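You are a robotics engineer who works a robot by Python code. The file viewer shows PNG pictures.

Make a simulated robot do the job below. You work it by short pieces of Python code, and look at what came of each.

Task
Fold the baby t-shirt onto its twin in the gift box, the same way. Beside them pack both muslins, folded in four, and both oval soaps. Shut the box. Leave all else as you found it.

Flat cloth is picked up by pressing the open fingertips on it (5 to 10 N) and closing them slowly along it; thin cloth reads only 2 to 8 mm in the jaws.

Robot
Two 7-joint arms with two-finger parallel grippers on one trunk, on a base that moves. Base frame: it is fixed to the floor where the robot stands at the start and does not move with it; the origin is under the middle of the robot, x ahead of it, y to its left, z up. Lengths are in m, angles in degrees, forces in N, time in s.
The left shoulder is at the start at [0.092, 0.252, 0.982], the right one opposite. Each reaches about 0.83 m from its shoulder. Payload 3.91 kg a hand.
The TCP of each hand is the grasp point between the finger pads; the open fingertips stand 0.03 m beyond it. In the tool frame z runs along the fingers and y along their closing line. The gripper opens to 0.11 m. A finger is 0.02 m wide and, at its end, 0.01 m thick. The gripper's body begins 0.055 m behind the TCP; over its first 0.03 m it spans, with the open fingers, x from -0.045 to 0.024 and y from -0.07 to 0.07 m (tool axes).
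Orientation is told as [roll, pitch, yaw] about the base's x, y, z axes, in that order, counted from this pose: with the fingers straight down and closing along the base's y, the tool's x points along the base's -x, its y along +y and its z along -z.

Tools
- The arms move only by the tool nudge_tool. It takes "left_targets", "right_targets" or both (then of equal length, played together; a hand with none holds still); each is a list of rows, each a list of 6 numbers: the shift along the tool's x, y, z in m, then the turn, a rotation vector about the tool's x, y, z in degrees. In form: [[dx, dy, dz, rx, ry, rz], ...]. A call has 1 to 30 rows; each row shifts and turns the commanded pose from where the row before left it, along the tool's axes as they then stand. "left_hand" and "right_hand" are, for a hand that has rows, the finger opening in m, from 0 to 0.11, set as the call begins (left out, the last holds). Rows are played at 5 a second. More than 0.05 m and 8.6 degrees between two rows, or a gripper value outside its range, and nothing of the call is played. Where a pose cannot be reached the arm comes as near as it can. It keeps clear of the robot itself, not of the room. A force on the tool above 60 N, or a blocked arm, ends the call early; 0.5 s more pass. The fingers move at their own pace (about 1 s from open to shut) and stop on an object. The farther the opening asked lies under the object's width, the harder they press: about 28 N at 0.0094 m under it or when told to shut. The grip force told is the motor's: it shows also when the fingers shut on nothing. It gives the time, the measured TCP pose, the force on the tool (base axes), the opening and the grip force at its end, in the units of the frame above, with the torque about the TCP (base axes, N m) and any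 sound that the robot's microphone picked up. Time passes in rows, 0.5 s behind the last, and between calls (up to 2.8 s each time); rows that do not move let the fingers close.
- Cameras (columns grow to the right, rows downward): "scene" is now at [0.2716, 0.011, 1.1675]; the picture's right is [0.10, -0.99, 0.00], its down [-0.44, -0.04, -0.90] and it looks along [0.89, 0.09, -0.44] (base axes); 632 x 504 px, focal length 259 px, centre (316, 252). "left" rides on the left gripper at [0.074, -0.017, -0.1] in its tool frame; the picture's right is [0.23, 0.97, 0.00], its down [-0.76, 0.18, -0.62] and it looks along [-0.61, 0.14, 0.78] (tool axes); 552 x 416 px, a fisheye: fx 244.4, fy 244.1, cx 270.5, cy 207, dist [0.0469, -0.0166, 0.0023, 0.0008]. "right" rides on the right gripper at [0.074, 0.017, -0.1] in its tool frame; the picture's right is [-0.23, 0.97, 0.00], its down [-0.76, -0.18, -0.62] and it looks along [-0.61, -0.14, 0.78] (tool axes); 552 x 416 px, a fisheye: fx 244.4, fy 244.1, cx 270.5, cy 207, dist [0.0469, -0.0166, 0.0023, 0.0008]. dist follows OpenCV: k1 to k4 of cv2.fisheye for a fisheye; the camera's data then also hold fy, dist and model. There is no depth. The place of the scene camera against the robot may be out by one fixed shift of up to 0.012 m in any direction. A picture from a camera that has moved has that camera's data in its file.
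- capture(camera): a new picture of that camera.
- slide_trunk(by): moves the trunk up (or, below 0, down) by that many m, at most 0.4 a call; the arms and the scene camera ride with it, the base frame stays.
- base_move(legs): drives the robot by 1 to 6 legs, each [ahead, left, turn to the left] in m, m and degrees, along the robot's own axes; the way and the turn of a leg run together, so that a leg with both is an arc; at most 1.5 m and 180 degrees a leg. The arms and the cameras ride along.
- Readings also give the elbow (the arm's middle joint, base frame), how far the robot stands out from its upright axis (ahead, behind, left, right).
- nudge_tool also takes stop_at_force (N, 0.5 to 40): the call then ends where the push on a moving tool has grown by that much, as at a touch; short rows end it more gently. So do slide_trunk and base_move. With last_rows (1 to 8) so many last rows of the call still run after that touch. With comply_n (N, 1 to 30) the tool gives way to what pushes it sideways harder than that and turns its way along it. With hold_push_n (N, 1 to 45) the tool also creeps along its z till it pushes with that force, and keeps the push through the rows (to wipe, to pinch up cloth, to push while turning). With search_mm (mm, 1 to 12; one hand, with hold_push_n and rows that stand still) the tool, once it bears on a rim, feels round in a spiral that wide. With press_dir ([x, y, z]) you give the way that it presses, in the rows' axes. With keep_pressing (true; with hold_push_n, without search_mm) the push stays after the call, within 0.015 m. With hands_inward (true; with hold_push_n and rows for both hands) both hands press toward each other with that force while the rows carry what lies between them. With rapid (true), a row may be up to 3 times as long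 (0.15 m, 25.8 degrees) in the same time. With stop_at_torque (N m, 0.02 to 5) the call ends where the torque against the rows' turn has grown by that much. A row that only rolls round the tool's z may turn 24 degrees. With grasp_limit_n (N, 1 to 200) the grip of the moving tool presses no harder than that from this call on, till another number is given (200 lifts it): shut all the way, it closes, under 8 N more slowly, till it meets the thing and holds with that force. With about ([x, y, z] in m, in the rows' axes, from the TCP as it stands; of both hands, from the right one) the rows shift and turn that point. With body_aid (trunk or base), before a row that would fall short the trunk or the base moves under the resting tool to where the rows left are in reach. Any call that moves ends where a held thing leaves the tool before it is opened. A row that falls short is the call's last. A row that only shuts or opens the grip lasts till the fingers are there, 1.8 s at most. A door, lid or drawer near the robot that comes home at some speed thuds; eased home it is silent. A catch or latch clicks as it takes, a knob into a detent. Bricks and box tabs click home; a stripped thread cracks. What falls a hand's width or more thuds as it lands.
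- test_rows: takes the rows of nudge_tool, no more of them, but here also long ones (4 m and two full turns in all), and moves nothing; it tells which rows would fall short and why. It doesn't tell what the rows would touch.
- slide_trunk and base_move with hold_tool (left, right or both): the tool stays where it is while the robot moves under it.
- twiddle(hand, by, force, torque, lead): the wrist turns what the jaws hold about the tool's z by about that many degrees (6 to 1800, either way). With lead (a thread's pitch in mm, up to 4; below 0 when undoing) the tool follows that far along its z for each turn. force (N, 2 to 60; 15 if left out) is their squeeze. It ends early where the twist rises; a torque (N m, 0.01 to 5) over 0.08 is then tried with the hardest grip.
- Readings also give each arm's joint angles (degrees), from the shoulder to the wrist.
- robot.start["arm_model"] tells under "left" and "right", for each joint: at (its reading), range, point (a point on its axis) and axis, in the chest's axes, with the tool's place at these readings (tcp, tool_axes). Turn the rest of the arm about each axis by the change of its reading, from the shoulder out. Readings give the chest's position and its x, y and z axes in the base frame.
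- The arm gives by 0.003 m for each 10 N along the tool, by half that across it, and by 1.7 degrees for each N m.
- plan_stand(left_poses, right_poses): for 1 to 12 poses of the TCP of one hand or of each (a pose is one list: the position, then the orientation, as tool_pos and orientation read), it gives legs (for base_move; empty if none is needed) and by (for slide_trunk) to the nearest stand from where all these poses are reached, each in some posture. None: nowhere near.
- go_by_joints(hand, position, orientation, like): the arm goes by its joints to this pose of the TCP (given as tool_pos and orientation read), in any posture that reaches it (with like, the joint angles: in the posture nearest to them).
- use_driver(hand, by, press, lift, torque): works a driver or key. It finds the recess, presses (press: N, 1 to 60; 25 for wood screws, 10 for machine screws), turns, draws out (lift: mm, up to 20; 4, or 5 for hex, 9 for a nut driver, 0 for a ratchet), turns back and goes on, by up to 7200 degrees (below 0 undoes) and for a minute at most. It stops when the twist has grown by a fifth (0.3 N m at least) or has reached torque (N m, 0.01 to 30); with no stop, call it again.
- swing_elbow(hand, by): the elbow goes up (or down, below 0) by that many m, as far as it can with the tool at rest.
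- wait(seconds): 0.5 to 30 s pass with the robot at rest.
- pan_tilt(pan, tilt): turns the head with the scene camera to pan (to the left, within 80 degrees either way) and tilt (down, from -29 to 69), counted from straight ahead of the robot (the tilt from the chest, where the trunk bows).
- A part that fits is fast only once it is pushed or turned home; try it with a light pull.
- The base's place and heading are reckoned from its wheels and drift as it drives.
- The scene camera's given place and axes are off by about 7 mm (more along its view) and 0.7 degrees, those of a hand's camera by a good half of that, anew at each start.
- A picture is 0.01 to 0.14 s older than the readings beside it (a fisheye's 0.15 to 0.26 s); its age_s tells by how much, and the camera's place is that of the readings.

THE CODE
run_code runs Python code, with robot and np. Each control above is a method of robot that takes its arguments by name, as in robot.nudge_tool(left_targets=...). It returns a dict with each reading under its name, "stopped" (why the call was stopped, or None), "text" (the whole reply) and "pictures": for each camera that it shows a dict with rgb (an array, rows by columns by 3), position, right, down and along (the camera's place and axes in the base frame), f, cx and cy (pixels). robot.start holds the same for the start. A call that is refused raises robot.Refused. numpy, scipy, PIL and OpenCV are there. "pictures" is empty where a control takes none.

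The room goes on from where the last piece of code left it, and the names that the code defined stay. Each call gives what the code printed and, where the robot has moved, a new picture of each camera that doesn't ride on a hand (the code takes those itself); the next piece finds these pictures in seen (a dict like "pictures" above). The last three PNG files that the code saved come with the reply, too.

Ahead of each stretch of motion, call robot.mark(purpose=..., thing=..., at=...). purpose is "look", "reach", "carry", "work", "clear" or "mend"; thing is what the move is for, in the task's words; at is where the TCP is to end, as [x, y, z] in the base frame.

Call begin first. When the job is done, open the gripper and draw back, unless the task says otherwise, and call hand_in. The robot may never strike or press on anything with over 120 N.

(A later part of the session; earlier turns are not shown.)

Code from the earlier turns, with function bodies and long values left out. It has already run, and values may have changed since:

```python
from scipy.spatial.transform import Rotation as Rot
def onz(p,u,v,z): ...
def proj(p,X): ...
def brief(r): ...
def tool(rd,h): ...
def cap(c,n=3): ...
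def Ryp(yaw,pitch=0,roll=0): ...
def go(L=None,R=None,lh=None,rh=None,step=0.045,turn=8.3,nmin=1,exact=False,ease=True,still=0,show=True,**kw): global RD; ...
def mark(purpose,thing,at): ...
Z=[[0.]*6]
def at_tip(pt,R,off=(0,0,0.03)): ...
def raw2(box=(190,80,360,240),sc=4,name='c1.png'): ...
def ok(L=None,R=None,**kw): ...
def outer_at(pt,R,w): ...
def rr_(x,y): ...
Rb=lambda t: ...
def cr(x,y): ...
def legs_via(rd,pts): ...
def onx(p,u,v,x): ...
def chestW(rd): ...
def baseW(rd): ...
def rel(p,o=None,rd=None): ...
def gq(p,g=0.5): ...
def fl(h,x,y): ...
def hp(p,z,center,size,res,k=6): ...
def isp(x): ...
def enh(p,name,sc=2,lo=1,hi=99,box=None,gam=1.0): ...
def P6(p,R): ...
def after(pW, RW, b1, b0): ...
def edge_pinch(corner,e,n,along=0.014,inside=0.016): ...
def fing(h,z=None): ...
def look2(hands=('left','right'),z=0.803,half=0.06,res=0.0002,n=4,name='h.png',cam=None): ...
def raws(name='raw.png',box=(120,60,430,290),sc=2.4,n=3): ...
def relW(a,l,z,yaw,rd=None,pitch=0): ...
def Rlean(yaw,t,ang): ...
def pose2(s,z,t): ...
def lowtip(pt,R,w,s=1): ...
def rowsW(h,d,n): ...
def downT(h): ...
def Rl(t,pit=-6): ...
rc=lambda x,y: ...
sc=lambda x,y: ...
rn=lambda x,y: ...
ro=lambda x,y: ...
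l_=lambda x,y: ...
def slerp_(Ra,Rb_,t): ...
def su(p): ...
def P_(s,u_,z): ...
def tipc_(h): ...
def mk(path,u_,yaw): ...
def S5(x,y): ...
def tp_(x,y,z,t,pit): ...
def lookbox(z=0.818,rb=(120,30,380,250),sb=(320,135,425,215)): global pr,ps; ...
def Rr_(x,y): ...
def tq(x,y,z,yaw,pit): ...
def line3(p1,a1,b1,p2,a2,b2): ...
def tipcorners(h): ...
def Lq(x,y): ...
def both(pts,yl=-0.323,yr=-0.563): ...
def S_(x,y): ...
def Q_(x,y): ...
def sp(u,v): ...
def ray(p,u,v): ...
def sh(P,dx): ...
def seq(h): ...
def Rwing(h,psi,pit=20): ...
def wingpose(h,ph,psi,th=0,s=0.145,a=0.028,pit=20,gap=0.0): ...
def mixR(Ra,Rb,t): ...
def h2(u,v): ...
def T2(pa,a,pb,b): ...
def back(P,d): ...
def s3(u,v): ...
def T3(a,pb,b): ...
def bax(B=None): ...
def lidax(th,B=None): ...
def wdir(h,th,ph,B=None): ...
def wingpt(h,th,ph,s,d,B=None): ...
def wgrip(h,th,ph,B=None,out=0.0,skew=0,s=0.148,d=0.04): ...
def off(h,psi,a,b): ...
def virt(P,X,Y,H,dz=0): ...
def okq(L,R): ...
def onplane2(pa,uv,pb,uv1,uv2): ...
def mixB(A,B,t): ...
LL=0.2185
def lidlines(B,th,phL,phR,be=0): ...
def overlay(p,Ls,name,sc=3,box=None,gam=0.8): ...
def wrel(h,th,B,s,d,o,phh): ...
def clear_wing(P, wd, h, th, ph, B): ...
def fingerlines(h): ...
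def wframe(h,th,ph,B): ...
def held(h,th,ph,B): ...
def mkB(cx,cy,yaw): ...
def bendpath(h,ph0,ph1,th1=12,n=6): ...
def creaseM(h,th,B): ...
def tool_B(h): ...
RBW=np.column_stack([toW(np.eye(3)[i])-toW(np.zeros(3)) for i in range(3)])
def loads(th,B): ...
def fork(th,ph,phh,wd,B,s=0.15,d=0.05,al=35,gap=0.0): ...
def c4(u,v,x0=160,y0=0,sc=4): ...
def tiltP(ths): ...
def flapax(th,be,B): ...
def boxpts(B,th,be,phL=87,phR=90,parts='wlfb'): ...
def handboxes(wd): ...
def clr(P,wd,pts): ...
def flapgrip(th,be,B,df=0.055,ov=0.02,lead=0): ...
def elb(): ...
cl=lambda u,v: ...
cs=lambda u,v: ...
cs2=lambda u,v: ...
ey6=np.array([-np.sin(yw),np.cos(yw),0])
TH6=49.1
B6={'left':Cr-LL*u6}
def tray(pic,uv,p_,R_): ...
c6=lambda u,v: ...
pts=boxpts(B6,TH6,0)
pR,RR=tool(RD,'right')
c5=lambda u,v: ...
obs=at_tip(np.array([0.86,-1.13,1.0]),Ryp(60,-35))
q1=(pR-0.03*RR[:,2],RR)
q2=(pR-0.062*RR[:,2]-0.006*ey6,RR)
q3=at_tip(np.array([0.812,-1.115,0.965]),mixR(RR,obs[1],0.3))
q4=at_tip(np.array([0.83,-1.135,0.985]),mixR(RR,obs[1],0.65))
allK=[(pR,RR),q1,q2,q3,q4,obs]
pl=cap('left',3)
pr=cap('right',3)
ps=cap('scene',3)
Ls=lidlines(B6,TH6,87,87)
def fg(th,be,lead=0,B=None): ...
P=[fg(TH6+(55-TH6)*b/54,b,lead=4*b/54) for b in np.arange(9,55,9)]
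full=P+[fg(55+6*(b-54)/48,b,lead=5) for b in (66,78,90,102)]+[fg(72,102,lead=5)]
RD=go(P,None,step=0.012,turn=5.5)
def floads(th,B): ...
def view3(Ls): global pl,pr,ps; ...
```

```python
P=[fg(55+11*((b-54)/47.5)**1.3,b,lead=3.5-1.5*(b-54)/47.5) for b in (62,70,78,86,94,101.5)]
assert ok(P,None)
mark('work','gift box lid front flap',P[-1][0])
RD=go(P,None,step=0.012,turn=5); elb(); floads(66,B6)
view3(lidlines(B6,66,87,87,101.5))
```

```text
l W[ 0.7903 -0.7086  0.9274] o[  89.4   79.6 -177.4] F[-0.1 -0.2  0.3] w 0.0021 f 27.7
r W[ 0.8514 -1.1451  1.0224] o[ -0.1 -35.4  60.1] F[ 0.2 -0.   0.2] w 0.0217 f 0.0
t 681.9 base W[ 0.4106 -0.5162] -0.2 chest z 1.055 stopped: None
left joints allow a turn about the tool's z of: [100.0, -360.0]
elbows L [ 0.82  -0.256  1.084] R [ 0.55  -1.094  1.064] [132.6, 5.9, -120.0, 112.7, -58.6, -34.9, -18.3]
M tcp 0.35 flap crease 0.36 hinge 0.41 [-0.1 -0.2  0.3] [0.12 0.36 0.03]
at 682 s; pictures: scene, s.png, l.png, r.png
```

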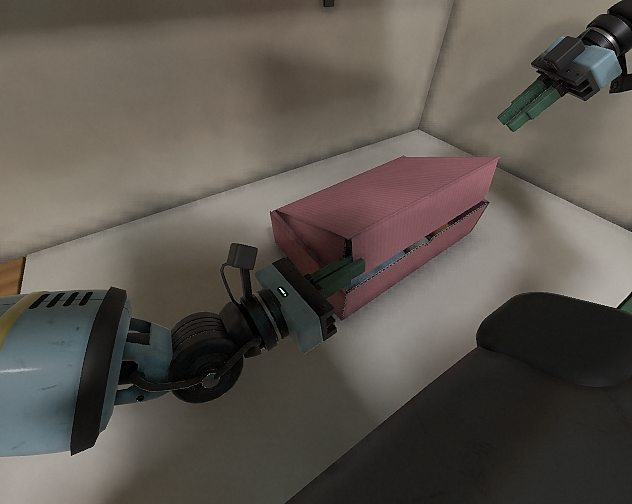

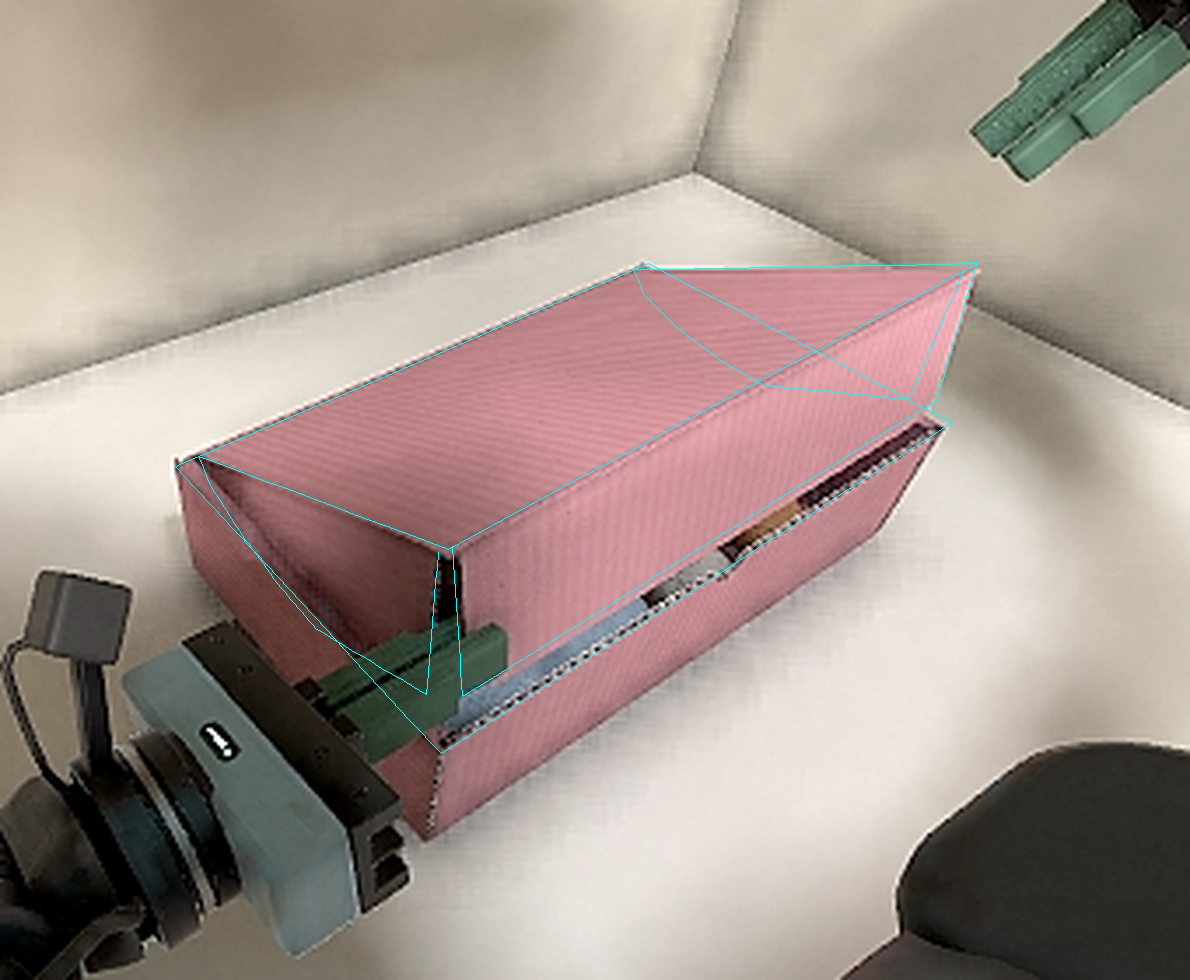

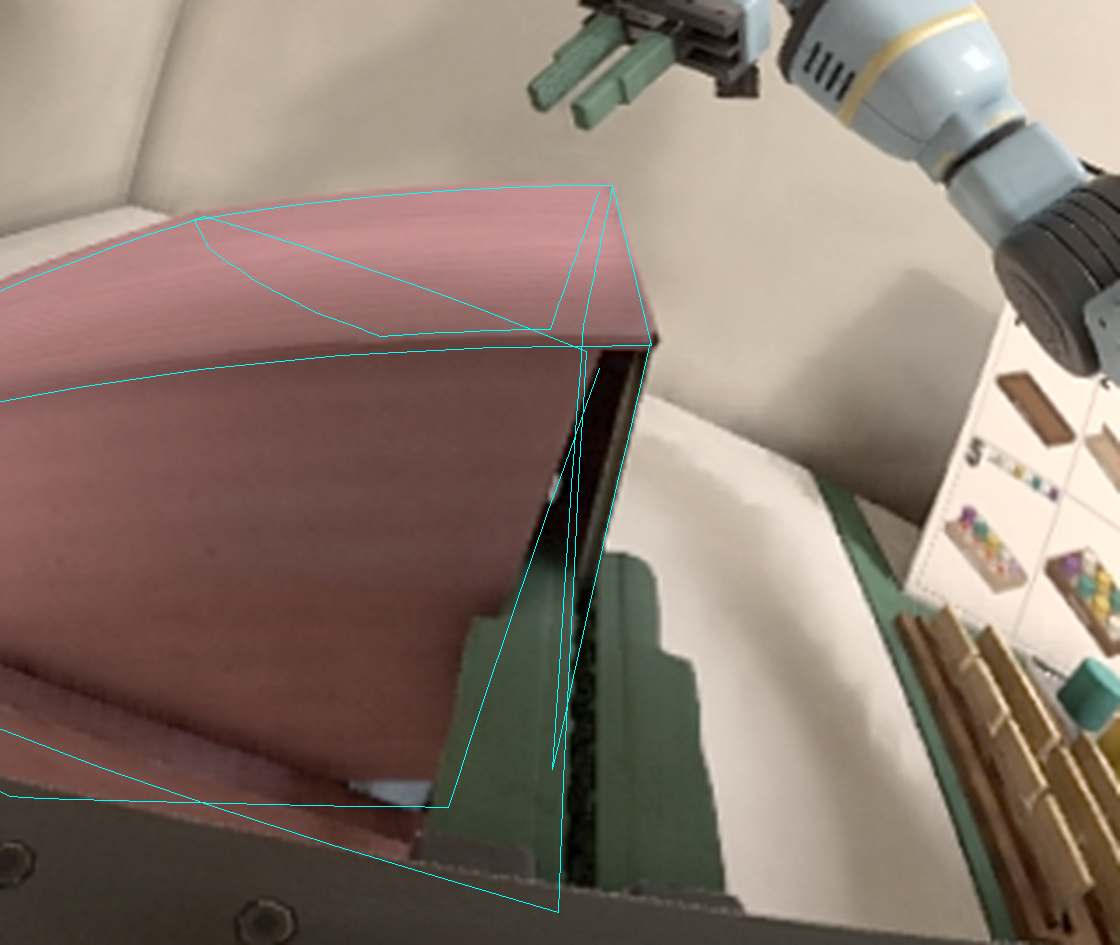

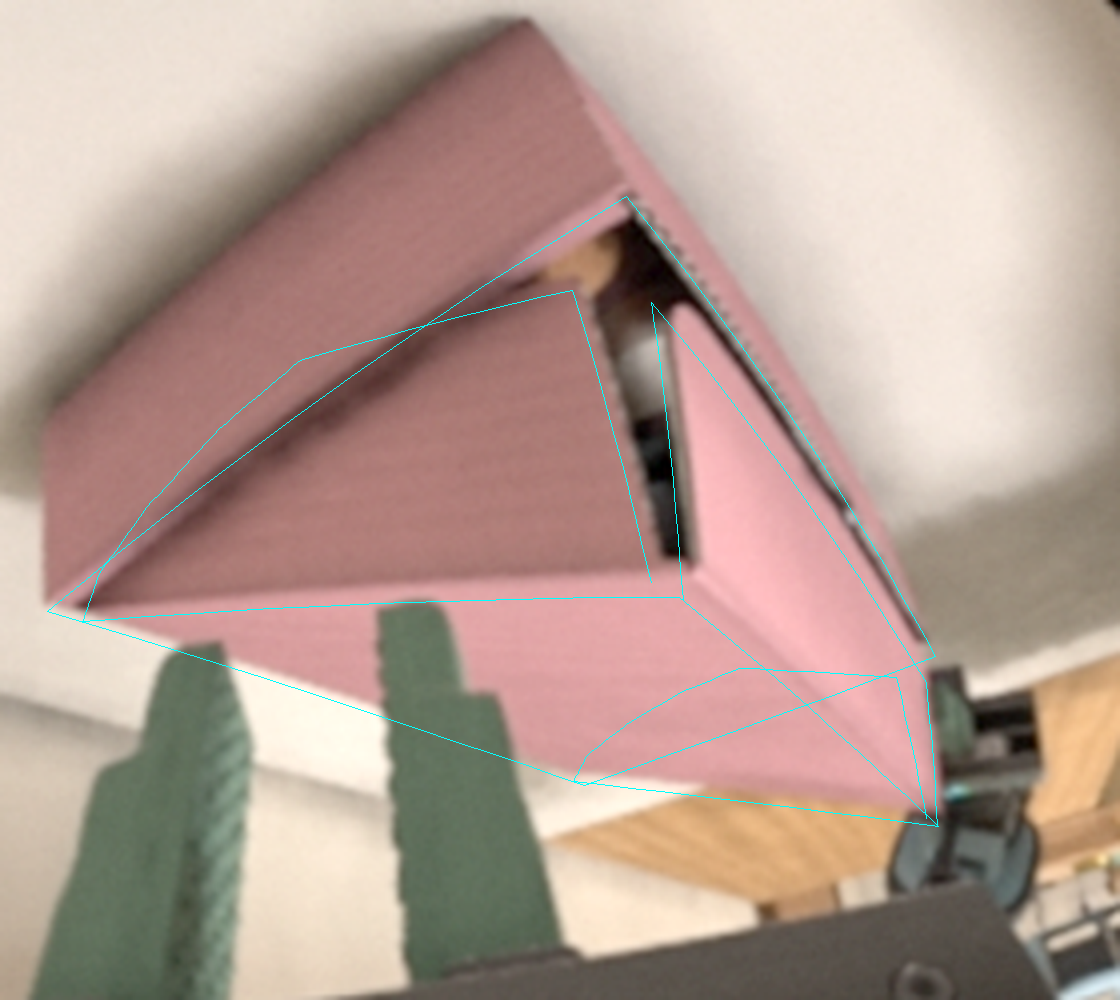

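```python
pr=cap('right',6); ps=cap('scene',6)
enh(pr,'r.png',sc=9,box=(325,35,435,175),gam=0.7); enh(ps,'s.png',sc=7,box=(335,185,500,305),gam=0.8)
```

```text
at 682 s; pictures: r.png, s.png
```

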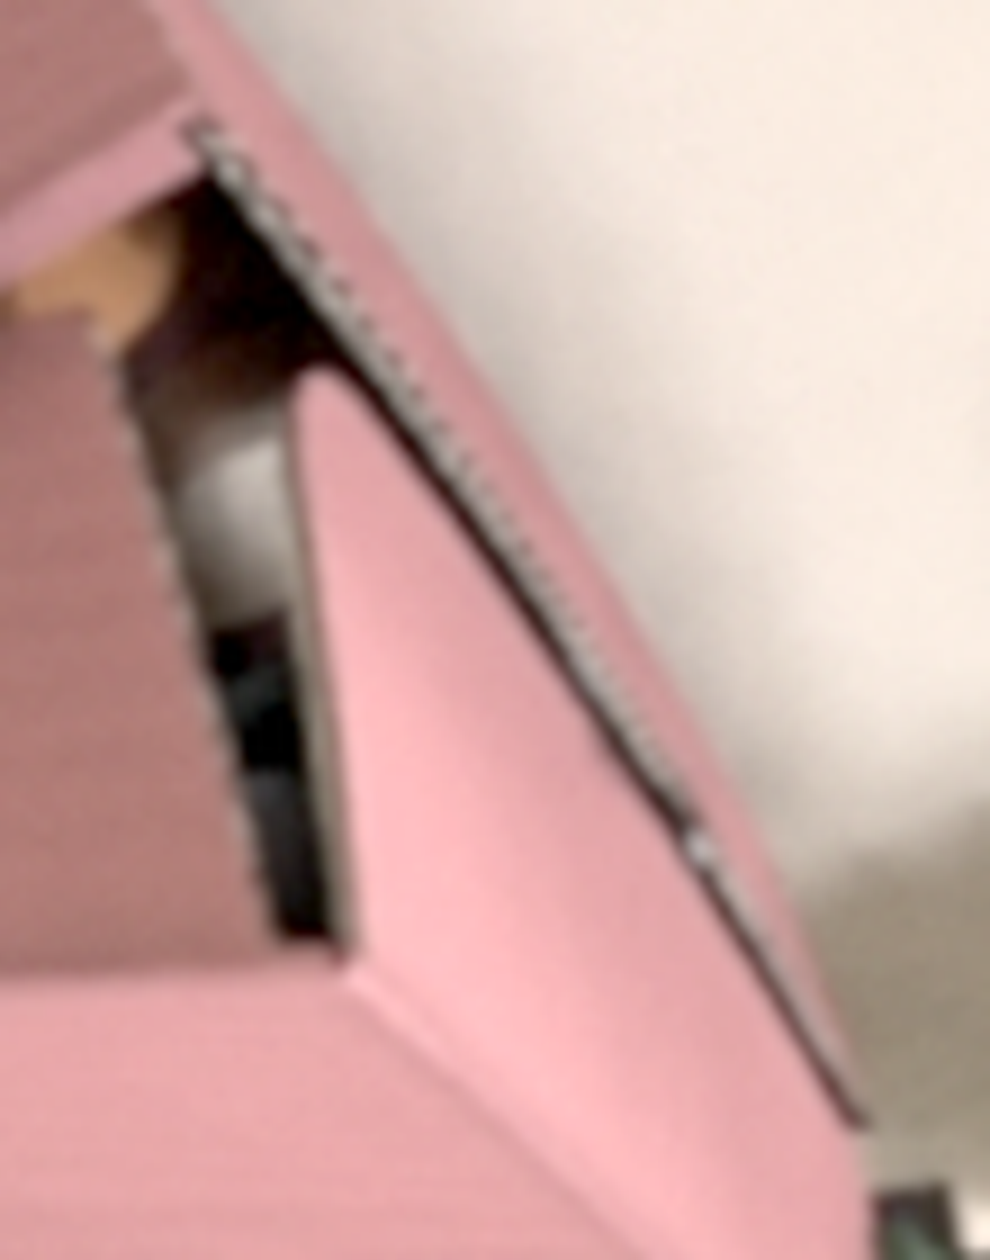

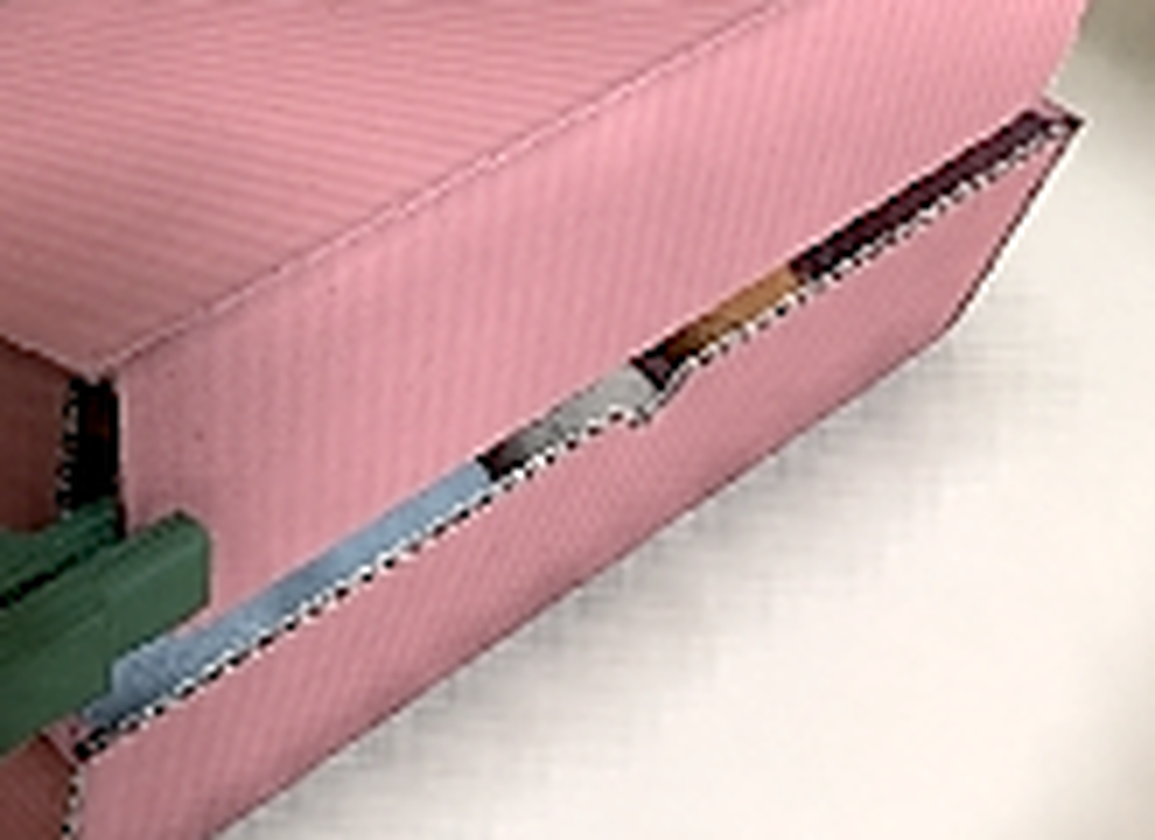

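```python
def xz_line(p,uv,B):
    ex,ey=bax(B); o,d=ray(p,*uv); return np.array([(o-B['left'])@ex,o[2]-B['left'][2]]),np.array([d@ex,d[2]])
def cross2(a,b):
    t=np.linalg.solve(np.column_stack([a[1],-b[1]]),b[0]-a[0]); return a[0]+t[0]*a[1]
cr=lambda u,v: c4(u,v,325,35,9); c7=lambda u,v: c4(u,v,335,185,7)
for r_f,r_w,s_f,s_w in [((401,450),(418,450),(850,222),(850,258)),((545,650),(561,650),(700,316),(700,352))]:
    Fp=cross2(xz_line(pr,cr(*r_f),B6),xz_line(ps,c7(*s_f),B6)); Wp=cross2(xz_line(pr,cr(*r_w),B6),xz_line(ps,c7(*s_w),B6))
    print('flap tip',np.round(Fp,4),'wall inner top',np.round(Wp,4),'diff',np.round(Fp-Wp,4))
print(xz_line(pr,cr(401,450),B6)); print(tipcorners('left'))
```

```text
flap tip [-0.2242  0.0252] wall inner top [-0.2217  0.0021] diff [-0.0025  0.0231]
flap tip [-0.224   0.0251] wall inner top [-0.2221  0.0042] diff [-0.002  0.021]
(array([-0.2513,  0.1756]), array([ 0.1124, -0.6229]))
{(-1, -1, 0): array([ 0.7914, -0.7386,  0.9183]), (-1, -1, 0.008): array([ 0.7992, -0.7381,  0.9169]), (-1, 1, 0): array([ 0.7946, -0.7384,  0.936 ]), (-1, 1, 0.008): array([ 0.8025, -0.738 ,  0.9346]), (1, -1, 0): array([ 0.7893, -0.7387,  0.9187]), (1, -1, 0.008): array([ 0.7815, -0.7391,  0.9201]), (1, 1, 0): array([ 0.7926, -0.7385,  0.9364]), (1, 1, 0.008): array([ 0.7847, -0.739 ,  0.9378])}
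at 682 s; pictures: none, as the robot has not moved
```

```python
from scipy.ndimage import map_coordinates
def prof(p,pts_fn,ts,ys):
    im=np.array(p['rgb'],float); out=[]
    for t in ts:
        q=np.array([proj(p,pts_fn(t,y)) for y in ys])
        out.append([map_coordinates(im[...,c],[q[:,1],q[:,0]],order=1).mean() for c in range(3)])
    return np.array(out)
ex,ey=bax(B6)
# right camera: sweep x on the plane z = wall top
ts=np.arange(-0.228,-0.212,0.0005)
a=prof(pr,lambda t,y:B6['right']+t*ex+y*ey,ts,np.arange(0.05,0.13,0.004))
for t,v in zip(ts,a): print('R %.4f'%t,np.round(v))
ts2=np.arange(-0.006,0.032,0.001)
b=prof(ps,lambda t,y:B6['left']-0.2215*ex-y*ey+np.array([0,0,t]),ts2,np.arange(0.03,0.075,0.002))
for t,v in zip(ts2,b): print('S %.4f'%t,np.round(v))
for r_,s_ in (((352,968),(100,378)),((600,1200),(500,162))):
    C=cross2(xz_line(pr,cr(*r_),B6),xz_line(ps,c7(*s_),B6)); print('crease',np.round(C,4),np.hypot(*C))
```

```text
R -0.2280 [116.  79.  79.]
R -0.2275 [115.  79.  79.]
R -0.2270 [112.  79.  78.]
R -0.2265 [108.  78.  77.]
R -0.2260 [104.  78.  76.]
R -0.2255 [100.  78.  75.]
R -0.2250 [96. 78. 75.]
R -0.2245 [92. 78. 74.]
R -0.2240 [88. 76. 72.]
R -0.2235 [80. 71. 67.]
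R -0.2230 [71. 63. 60.]
R -0.2225 [61. 53. 50.]
R -0.2220 [49. 41. 38.]
R -0.2215 [40. 30. 28.]
R -0.2210 [37. 25. 23.]
R -0.2205 [41. 25. 25.]
R -0.2200 [50. 31. 31.]
R -0.2195 [65. 41. 42.]
R -0.2190 [81. 53. 54.]
R -0.2185 [96. 64. 65.]
R -0.2180 [107.  72.  74.]
R -0.2175 [117.  78.  80.]
R -0.2170 [123.  82.  84.]
R -0.2165 [126.  84.  85.]
R -0.2160 [129.  85.  86.]
R -0.2155 [130.  85.  87.]
R -0.2150 [130.  85.  87.]
R -0.2145 [131.  85.  87.]
R -0.2140 [131.  85.  87.]
R -0.2135 [132.  85.  87.]
R -0.2130 [132.  85.  87.]
R -0.2125 [133.  86.  87.]
R -0.2120 [133.  86.  88.]
S -0.0060 [111.  84.  87.]
S -0.0050 [105.  82.  84.]
S -0.0040 [94. 75. 77.]
S -0.0030 [81. 66. 67.]
S -0.0020 [71. 60. 62.]
S -0.0010 [73. 65. 67.]
S 0.0000 [80. 76. 78.]
S 0.0010 [88. 87. 90.]
S 0.0020 [92. 93. 98.]
S 0.0030 [88. 92. 97.]
S 0.0040 [80. 86. 92.]
S 0.0050 [72. 80. 87.]
S 0.0060 [68. 77. 85.]
S 0.0070 [68. 78. 86.]
S 0.0080 [68. 78. 88.]
S 0.0090 [68. 79. 89.]
S 0.0100 [68. 79. 90.]
S 0.0110 [68. 80. 90.]
S 0.0120 [68. 80. 90.]
S 0.0130 [69. 79. 90.]
S 0.0140 [69. 79. 90.]
S 0.0150 [70. 79. 89.]
S 0.0160 [72. 78. 88.]
S 0.0170 [74. 77. 87.]
S 0.0180 [78. 77. 86.]
S 0.0190 [84. 78. 87.]
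S 0.0200 [93. 81. 89.]
S 0.0210 [101.  84.  92.]
S 0.0220 [109.  87.  93.]
S 0.0230 [114.  87.  93.]
S 0.0240 [117.  86.  92.]
S 0.0250 [119.  84.  90.]
S 0.0260 [120.  83.  88.]
S 0.0270 [120.  82.  87.]
S 0.0280 [121.  82.  87.]
S 0.0290 [121.  82.  86.]
S 0.0300 [121.  81.  86.]
S 0.0310 [121.  81.  86.]
crease [-0.2159  0.1067] 0.24078300203140693
crease [-0.2153  0.1055] 0.23970870453350815
at 682 s; pictures: none, as the robot has not moved
```

```python
B7=mkB(1.022,-0.8805,0.5); B7['left'][2]=B7['right'][2]=0.8872
ex7,ey7=bax(B7)
def Rpush(psi=40,pit=28):
    z=np.cos(np.radians(pit))*(np.sin(np.radians(psi))*ex7-np.cos(np.radians(psi))*ey7)-np.sin(np.radians(pit))*np.array([0,0,1.])
    x=np.array([0,0,1.])-z[2]*z; x/=np.linalg.norm(x); return np.column_stack([x,np.cross(z,x),z])
def pushpose(th,be,B,df=0.045,yin=0.042,gap=0.0,R=None):
    R=Rpush() if R is None else R
    u,n=lidax(th,B); f,m=flapax(th,be,B); r=0.002
    C=B['left']+LL*u+df*f-yin*bax(B)[1]-(0.0015+gap)*m
    ml=R.T@m; q=np.array([0.008*np.sign(ml[0]),0.008*np.sign(ml[1]),0.028])+r*ml
    return (C-R@q,R)
Rb=Ryp(0.5)
bs=at_tip(B7['left']-0.042*ey7+(0.0035+0.01+0.002)*ex7+np.array([0,0,-0.017]),Rb)
pR,RR=tool(RD,'right')
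PRb=[at_tip(np.array([0.93,-1.03,0.995]),mixR(RR,Rb,0.35)),at_tip(np.array([1.01,-0.88,0.965]),mixR(RR,Rb,0.75)),(bs[0]+np.array([0.008,-0.02,0.05]),Rb),(bs[0]+np.array([0.004,0,0.012]),Rb),bs]
tsb=np.linspace(0,1,6)[1:]
PLu=[fg(66-1*t,101.5-(101.5-72)*t,lead=2*(1-t),B=mixB(B6,B7,t*0.93)) for t in tsb]
print(okq(PLu,PRb))
pts=boxpts(B7,65,70)
for P in PRb: print('R',np.round(P[0],3),clr(P,0.06,pts))
w1=flapgrip(65,70,B7,df=0.05,ov=-0.016)
w2=pushpose(65,68,B7,yin=-0.015,gap=0.03,R=mixR(w1[1],Rpush(),0.5)); w3=pushpose(65,68,B7,gap=0.015)
PP=[pushpose(65,b,B7) for b in (70,80,90,100,106)]+[pushpose(t,106,B7) for t in (69,73,75.5)]
allK=[PLu[-1],w1,w2,w3]
for a,b in zip(allK[:-1],allK[1:]):
    for t in (0.5,1):
        P=(a[0]*(1-t)+b[0]*t,mixR(a[1],b[1],t)); print('L',np.round(P[0]-0.19*P[1][:,2],3),clr(P,0.02,pts))
print(clr(PP[-1],0.0,boxpts(B7,75.5,106)),np.round(PP[-1][0]-0.19*PP[-1][1][:,2],3))
print(okq(PLu+[w1,w2,w3]+PP,None))
```

```text
ok
R [ 0.922 -1.039  1.022] {'f+': '0.044 lid z0.993', 'f-': '0.058 wingr z0.988', 'palm': '0.090 flap z1.057', 'cam': '0.098 flap z1.055'}
R [ 1.006 -0.883  0.995] {'f+': '0.058 lid z0.965', 'f-': '0.062 lid z0.961', 'palm': '0.119 lid z1.041', 'cam': '0.100 lid z1.062'}
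R [ 1.044 -0.769  0.95 ] {'f+': '0.036 lid z0.920', 'f-': '0.036 lid z0.920', 'palm': '0.106 lid z1.005', 'cam': '0.098 lid z1.038'}
R [ 1.04  -0.749  0.912] {'f+': '0.009 lid z0.882', 'f-': '0.009 lid z0.882', 'palm': '0.070 lid z0.967', 'cam': '0.062 wingl z1.000'}
R [ 1.036 -0.749  0.9  ] {'f+': '0.006 lid z0.870', 'f-': '0.005 lid z0.870', 'palm': '0.057 wingl z0.955', 'cam': '0.049 lid z0.988'}
L [ 0.785 -0.494  0.944] {'f+': '0.009 flap z0.943', 'f-': '0.010 flap z0.916', 'palm': '0.067 walls z0.866', 'cam': '0.113 wingl z0.948'}
L [ 0.785 -0.476  0.944] {'f+': '0.019 flap z0.943', 'f-': '0.019 flap z0.917', 'palm': '0.085 walls z0.866', 'cam': '0.131 wingl z0.948'}
L [ 0.746 -0.484  1.   ] {'f+': '0.032 flap z0.961', 'f-': '0.016 flap z0.942', 'palm': '0.099 walls z0.915', 'cam': '0.133 wingl z0.996'}
L [ 0.704 -0.5    1.05 ] {'f+': '0.050 flap z0.979', 'f-': '0.030 flap z0.966', 'palm': '0.111 flap z0.957', 'cam': '0.146 flap z1.043'}
L [ 0.676 -0.554  1.065] {'f+': '0.038 flap z0.968', 'f-': '0.016 flap z0.962', 'palm': '0.089 flap z0.969', 'cam': '0.126 flap z1.058'}
L [ 0.649 -0.613  1.072] {'f+': '0.028 flap z0.960', 'f-': '0.011 flap z0.960', 'palm': '0.071 flap z0.974', 'cam': '0.118 flap z1.068'}
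{'f+': '0.000 walls z0.880', 'f-': '0.000 walls z0.880', 'palm': '0.037 flap z0.894', 'cam': '0.071 flap z0.988'} [ 0.673 -0.607  0.992]
NO (row 14: the arm would meet the robot's body; short by 0.008 m and 3.0 degr
at 682 s; pictures: scene
```

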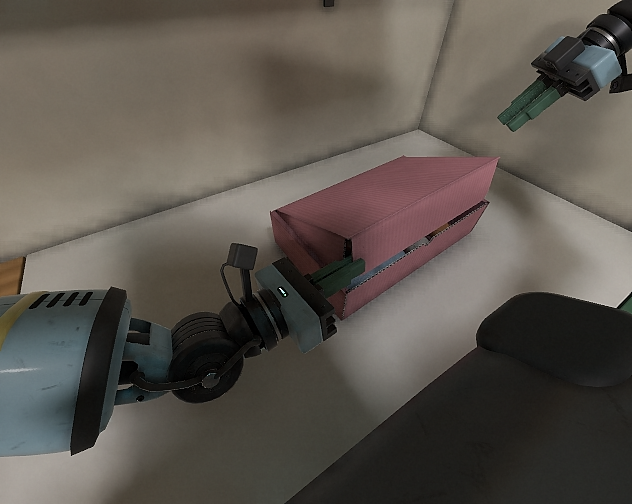

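```python
def Rpush(psi=26,pit=14,lean=7):
    z=np.cos(np.radians(pit))*(np.sin(np.radians(psi))*ex7-np.cos(np.radians(psi))*ey7)-np.sin(np.radians(pit))*np.array([0,0,1.])
    x=np.array([0,0,1.])*np.cos(np.radians(lean))-ex7*np.sin(np.radians(lean)); x=x-(x@z)*z; x/=np.linalg.norm(x); return np.column_stack([x,np.cross(z,x),z])
def pushpose(th,be,B,df=0.048,yin=0.042,gap=0.0,R=None):
    R=Rpush() if R is None else R
    u,n=lidax(th,B); f,m=flapax(th,be,B); r=0.002
    C=B['left']+LL*u+df*f-yin*bax(B)[1]-(0.0015+gap)*m
    ml=R.T@m; q=np.array([-0.008,0.008*np.sign(ml[1]),0.028])+r*ml
    return (C-R@q,R)
print([np.round(Rpush().T@flapax(t,b,B7)[1],2) for t,b in ((65,70),(65,106),(75,106))])
w2=pushpose(65,68,B7,yin=-0.012,gap=0.018,R=mixR(w1[1],Rpush(),0.5)); w3=pushpose(65,68,B7,gap=0.012)
PP=[pushpose(65,b,B7) for b in (70,80,90,100,106)]+[pushpose(t,106,B7) for t in (69,72,75)]
allK=[PLu[-1],w1,w2,w3]
for a,b in zip(allK[:-1],allK[1:]):
    for t in (0.5,1):
        P=(a[0]*(1-t)+b[0]*t,mixR(a[1],b[1],t)); print('L',np.round(P[0]-0.19*P[1][:,2],3),clr(P,0.016,pts))
pw=boxpts(B7,75,106); print(clr(PP[-1],0.0,{'walls':pw['walls']}),np.round(PP[-1][0]-0.19*PP[-1][1][:,2],3))
print(okq(PLu+[w1,w2,w3]+PP,None))
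```

```text
[array([-0.68, -0.56,  0.47]), array([-0.15, -0.88,  0.46]), array([ 0.02, -0.91,  0.42])]
L [ 0.785 -0.494  0.944] {'f+': '0.007 flap z0.941', 'f-': '0.008 flap z0.918', 'palm': '0.067 walls z0.866', 'cam': '0.113 wingl z0.948'}
L [ 0.785 -0.476  0.944] {'f+': '0.018 flap z0.942', 'f-': '0.018 flap z0.918', 'palm': '0.085 walls z0.866', 'cam': '0.131 wingl z0.948'}
L [ 0.756 -0.481  0.979] {'f+': '0.025 flap z0.954', 'f-': '0.014 flap z0.937', 'palm': '0.092 walls z0.898', 'cam': '0.131 wingl z0.987'}
L [ 0.725 -0.49   1.01 ] {'f+': '0.037 flap z0.966', 'f-': '0.019 flap z0.957', 'palm': '0.102 flap z0.931', 'cam': '0.138 flap z1.024'}
L [ 0.7   -0.528  1.017] {'f+': '0.030 flap z0.959', 'f-': '0.010 flap z0.956', 'palm': '0.077 flap z0.942', 'cam': '0.119 flap z1.037'}
L [ 0.676 -0.568  1.018] {'f+': '0.024 flap z0.953', 'f-': '0.009 flap z0.956', 'palm': '0.056 flap z0.941', 'cam': '0.109 flap z1.036'}
{'f+': '0.005 walls z0.891', 'f-': '0.006 walls z0.892', 'palm': '0.034 walls z0.878', 'cam': '0.105 walls z0.974'} [ 0.706 -0.568  0.955]
ok
at 682 s; pictures: scene
```

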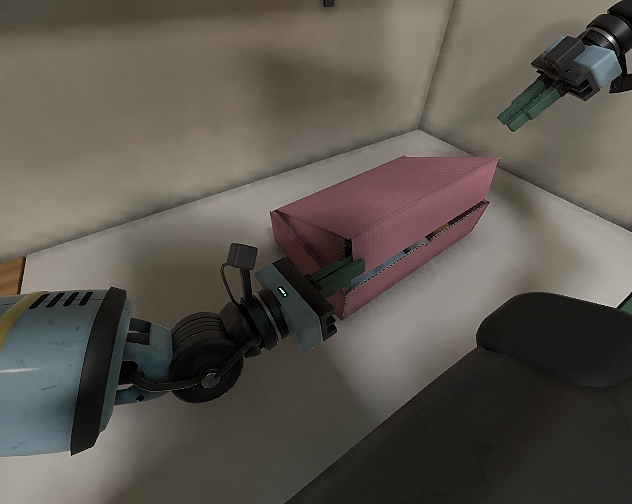

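```python
assert ok(PLu,PRb)
mark('mend','gift box lid front flap',bs[0])
RD=go(PLu,PRb,rh=0.06,step=0.035,turn=7); elb(); floads(65,B7)
view3(lidlines(B7,65,87,87,72))
enh(pr,'r.png',sc=2,gam=0.7)
```

```text
l W[ 0.7858 -0.7013  0.9435] o[  89.7   47.7 -179.6] F[-0.7 -0.9  0.4] w 0.0019 f 27.8
r W[ 1.0367 -0.7507  0.8974] o[-0.5  0.1  0.2] F[-0.4  0.4 -0.2] w 0.0597 f 0.1
t 686.1 base W[ 0.4107 -0.5163] -0.2 chest z 1.057 stopped: None
left joints allow a turn about the tool's z of: [160.0, -340.0]
right joints allow a turn about the tool's z of: [130.0, -210.0]
elbows L [ 0.821 -0.222  1.046] R [ 0.781 -0.921  1.07 ] [125.1, 12.0, -110.2, 114.0, -59.2, -23.0, 7.2]
M tcp 0.07 flap crease 0.11 hinge 0.13 [-0.7 -0.9  0.4] [ 0.    0.07 -0.02]
at 686 s; pictures: scene, s.png, l.png, r.png
```

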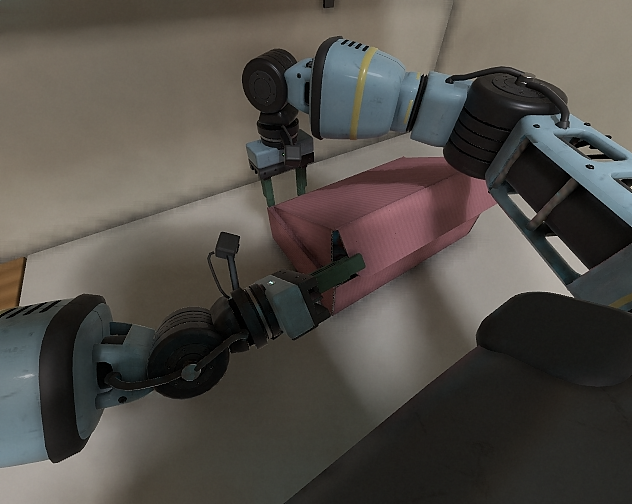

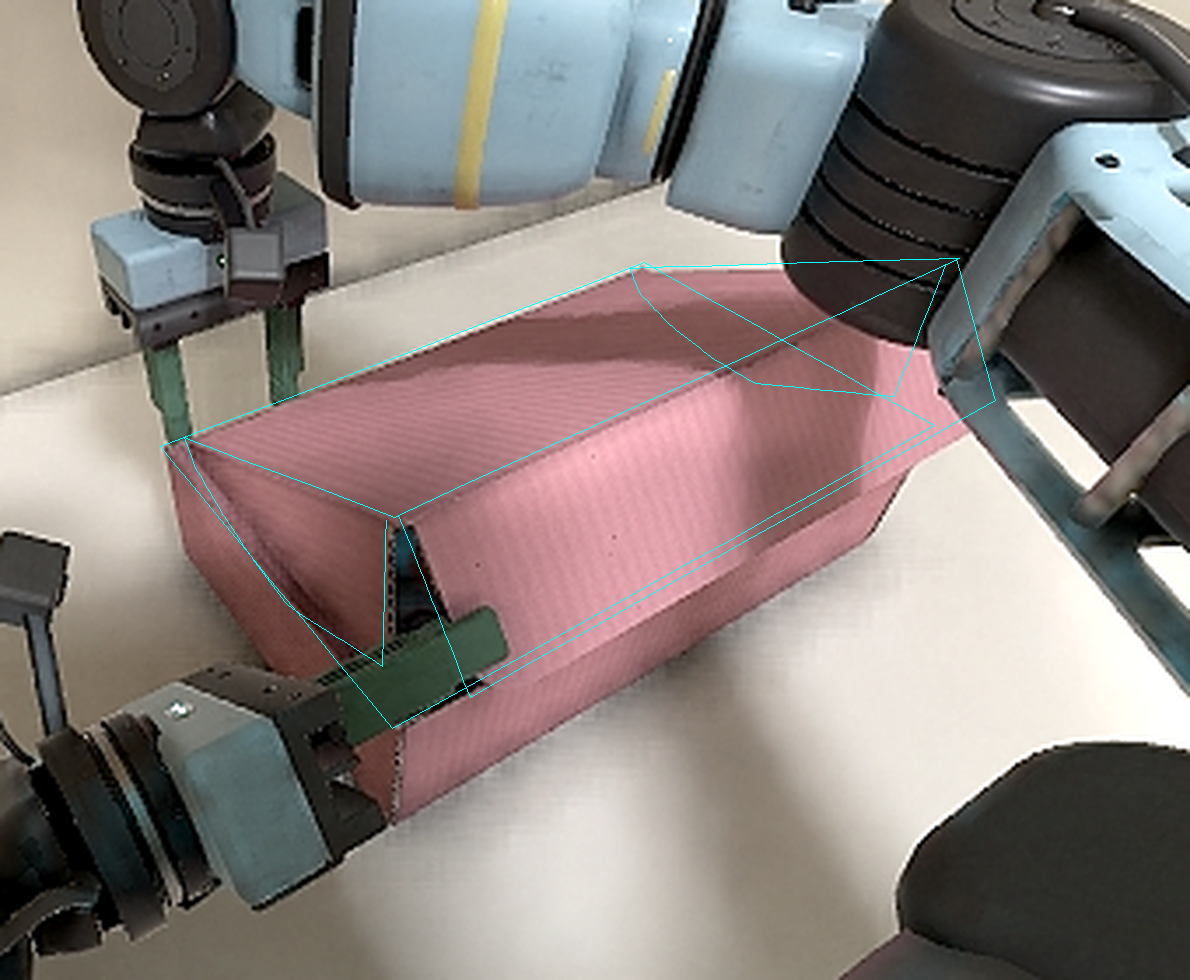

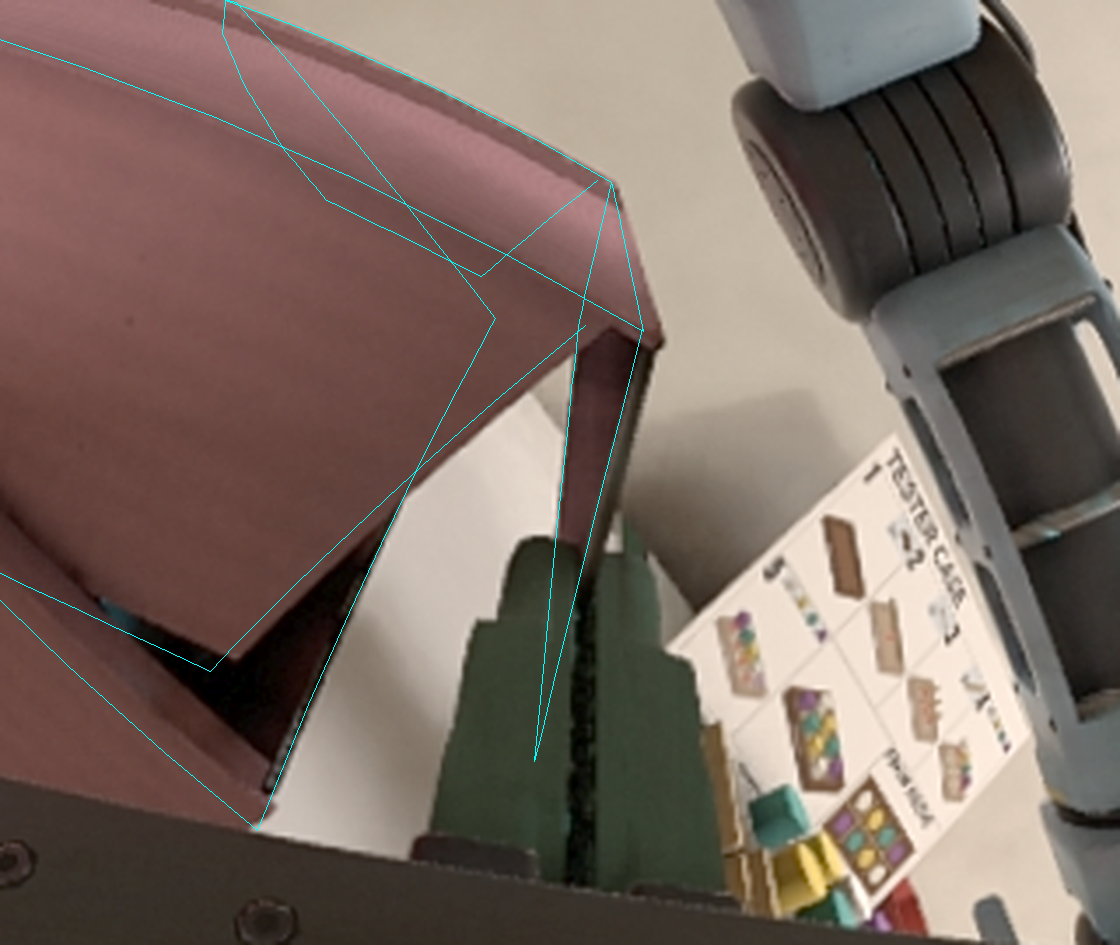

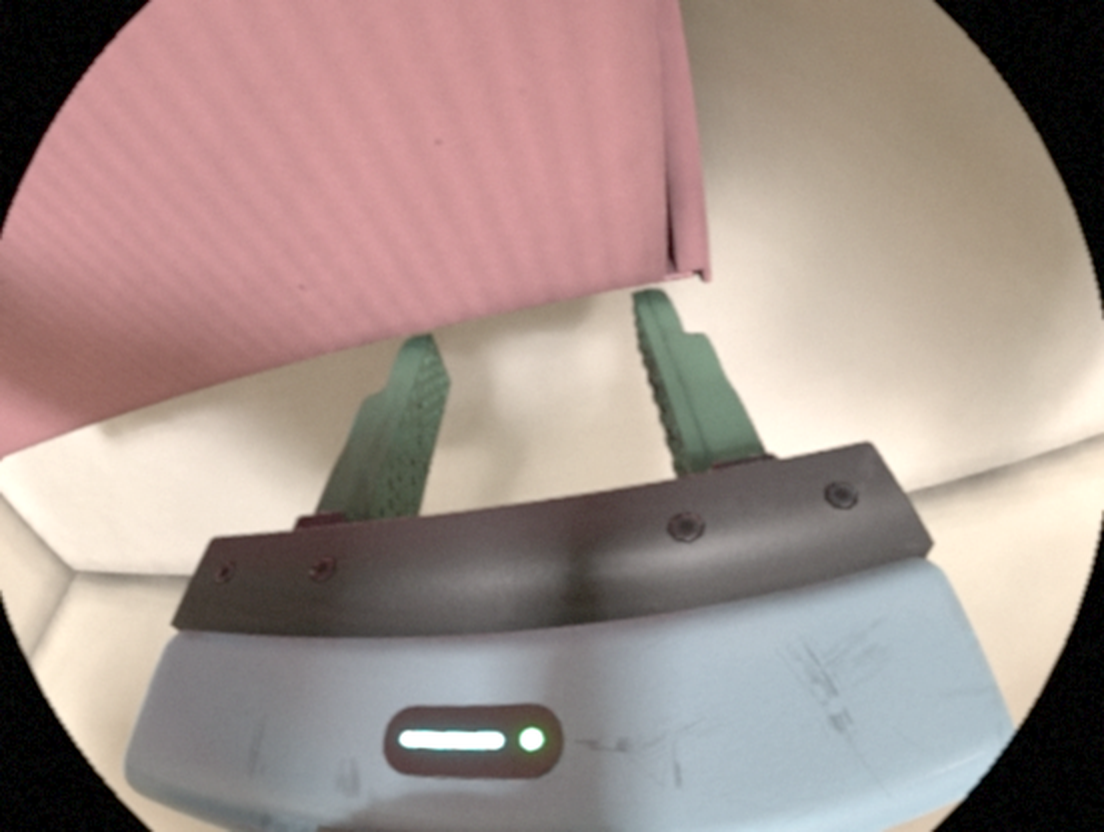

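```python
for uv in [(300,360),(432,331),(640,286),(710,281)]:
    print(uv,np.round(onz(pr,*h2(*uv),0.888),4),np.round(onz(pr,*h2(*uv),0.884),4))
p,R=tool(RD,'right')
for q in [(0.01,0.035,0.03),(0.01,-0.035,0.03)]: print(np.round(p+R@np.array(q),4),np.round(np.array(proj(pr,p+R@np.array(q)))*2))
enh(ps,'s.png',sc=10,box=(240,150,330,240),gam=0.8)
for q in [(0.01,0.035,0.03),(0.01,-0.035,0.03),(0.01,0.035,0.005),(0.01,-0.035,0.005),(0.01,0.035,-0.055)]: print(np.round((np.array(proj(ps,p+R@np.array(q)))+0.5-[240,150])*10))
```

```text
(300, 360) [ 1.0162 -0.8149  0.888 ] [ 1.0181 -0.8179  0.884 ]
(432, 331) [ 1.017  -0.7738  0.888 ] [ 1.0189 -0.7753  0.884 ]
(640, 286) [ 1.0158 -0.7202  0.888 ] [ 1.0176 -0.7198  0.884 ]
(710, 281) [ 1.0174 -0.7027  0.888 ] [ 1.0193 -0.7016  0.884 ]
[ 1.0265 -0.716   0.8671] [646. 288.]
[ 1.0268 -0.786   0.8677] [418. 334.]
[363. 600.]
[656. 485.]
[347. 500.]
[650. 386.]
[302. 229.]
at 686 s; pictures: s.png
```

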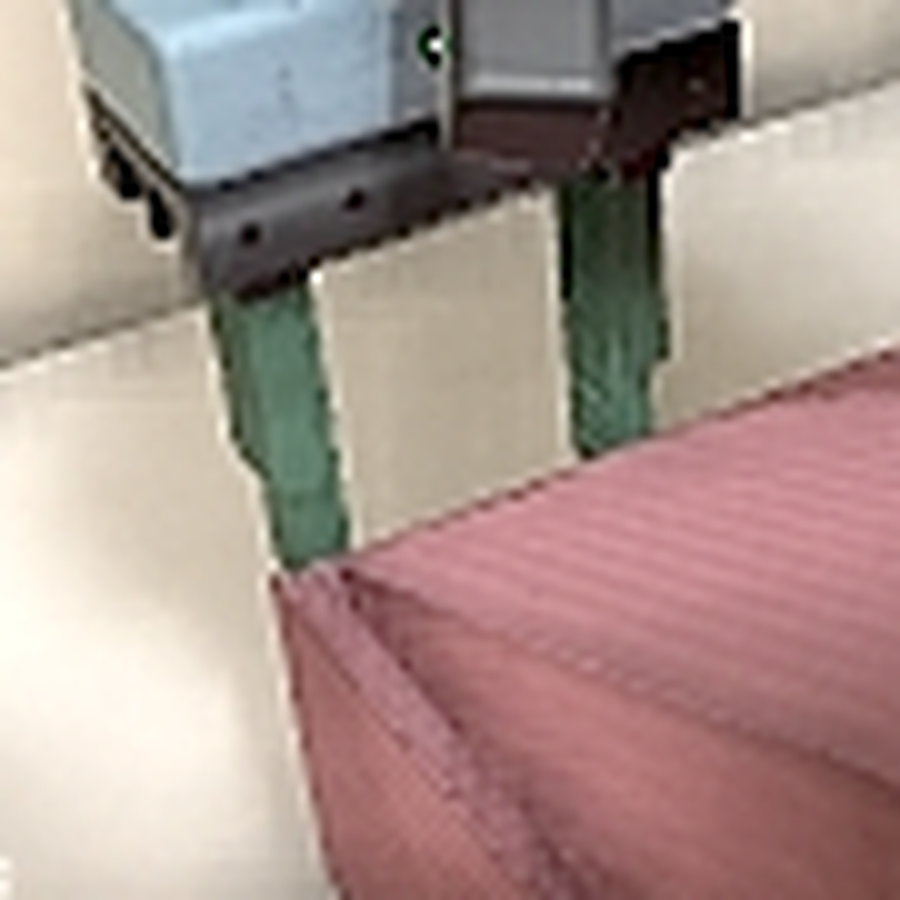

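```python
p,R=tool(RD,'left'); Cc=p+R@np.array([0.05,0,0.012])
Q=Rot.from_rotvec(np.radians(6)*ey7).as_matrix()   # +ey turn = opening the flap
e1=(Cc+Q@(p-Cc)+0.0075*ex7,Q@R)
print('flap dir before/after',np.round(-R[:,0],3),np.round(-e1[1][:,0],3))
assert ok([e1],None)
mark('mend','gift box lid front flap',w3[0])
RD=go([e1],None,step=0.005,turn=3,show=False); floads(65,B7); print('right F',np.round(RBW@np.array(RD['right_wrist_force']),1))
RD=robot.nudge_tool(left_targets=Z*1+[[0,0,-0.012,0,0,0],[0,0,-0.022,0,0,0]],left_hand=0.02); brief(RD)
B8=mkB(1.022,-0.8835,0.3); B8['left'][2]=B8['right'][2]=0.8872
view3(lidlines(B8,65,87,87,65)); enh(pr,'r.png',sc=2,gam=0.7)
```

```text
flap dir before/after [-0.673 -0.005 -0.74 ] [-0.747 -0.005 -0.665]
M tcp -0.10 flap crease 0.08 hinge 0.28 [-2.9  0.6  2.4] [ 0.09 -0.09 -0.23]
right F [-0.5  0.5 -0.2]
l W[ 0.7892 -0.6676  0.9463] o[  89.7   41.8 -179.4] F[-0.3 -0.  -0.2] w 0.0199 f 0.0
r W[ 1.0369 -0.7504  0.8977] o[-0.5  0.1  0.3] F[-0.4  0.6 -0.3] w 0.0597 f 0.0
t 688.5 base W[ 0.4106 -0.5162] -0.2 chest z 1.056 stopped: None
left joints allow a turn about the tool's z of: [220.0, -340.0]
at 689 s; pictures: scene, s.png, l.png, r.png
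```

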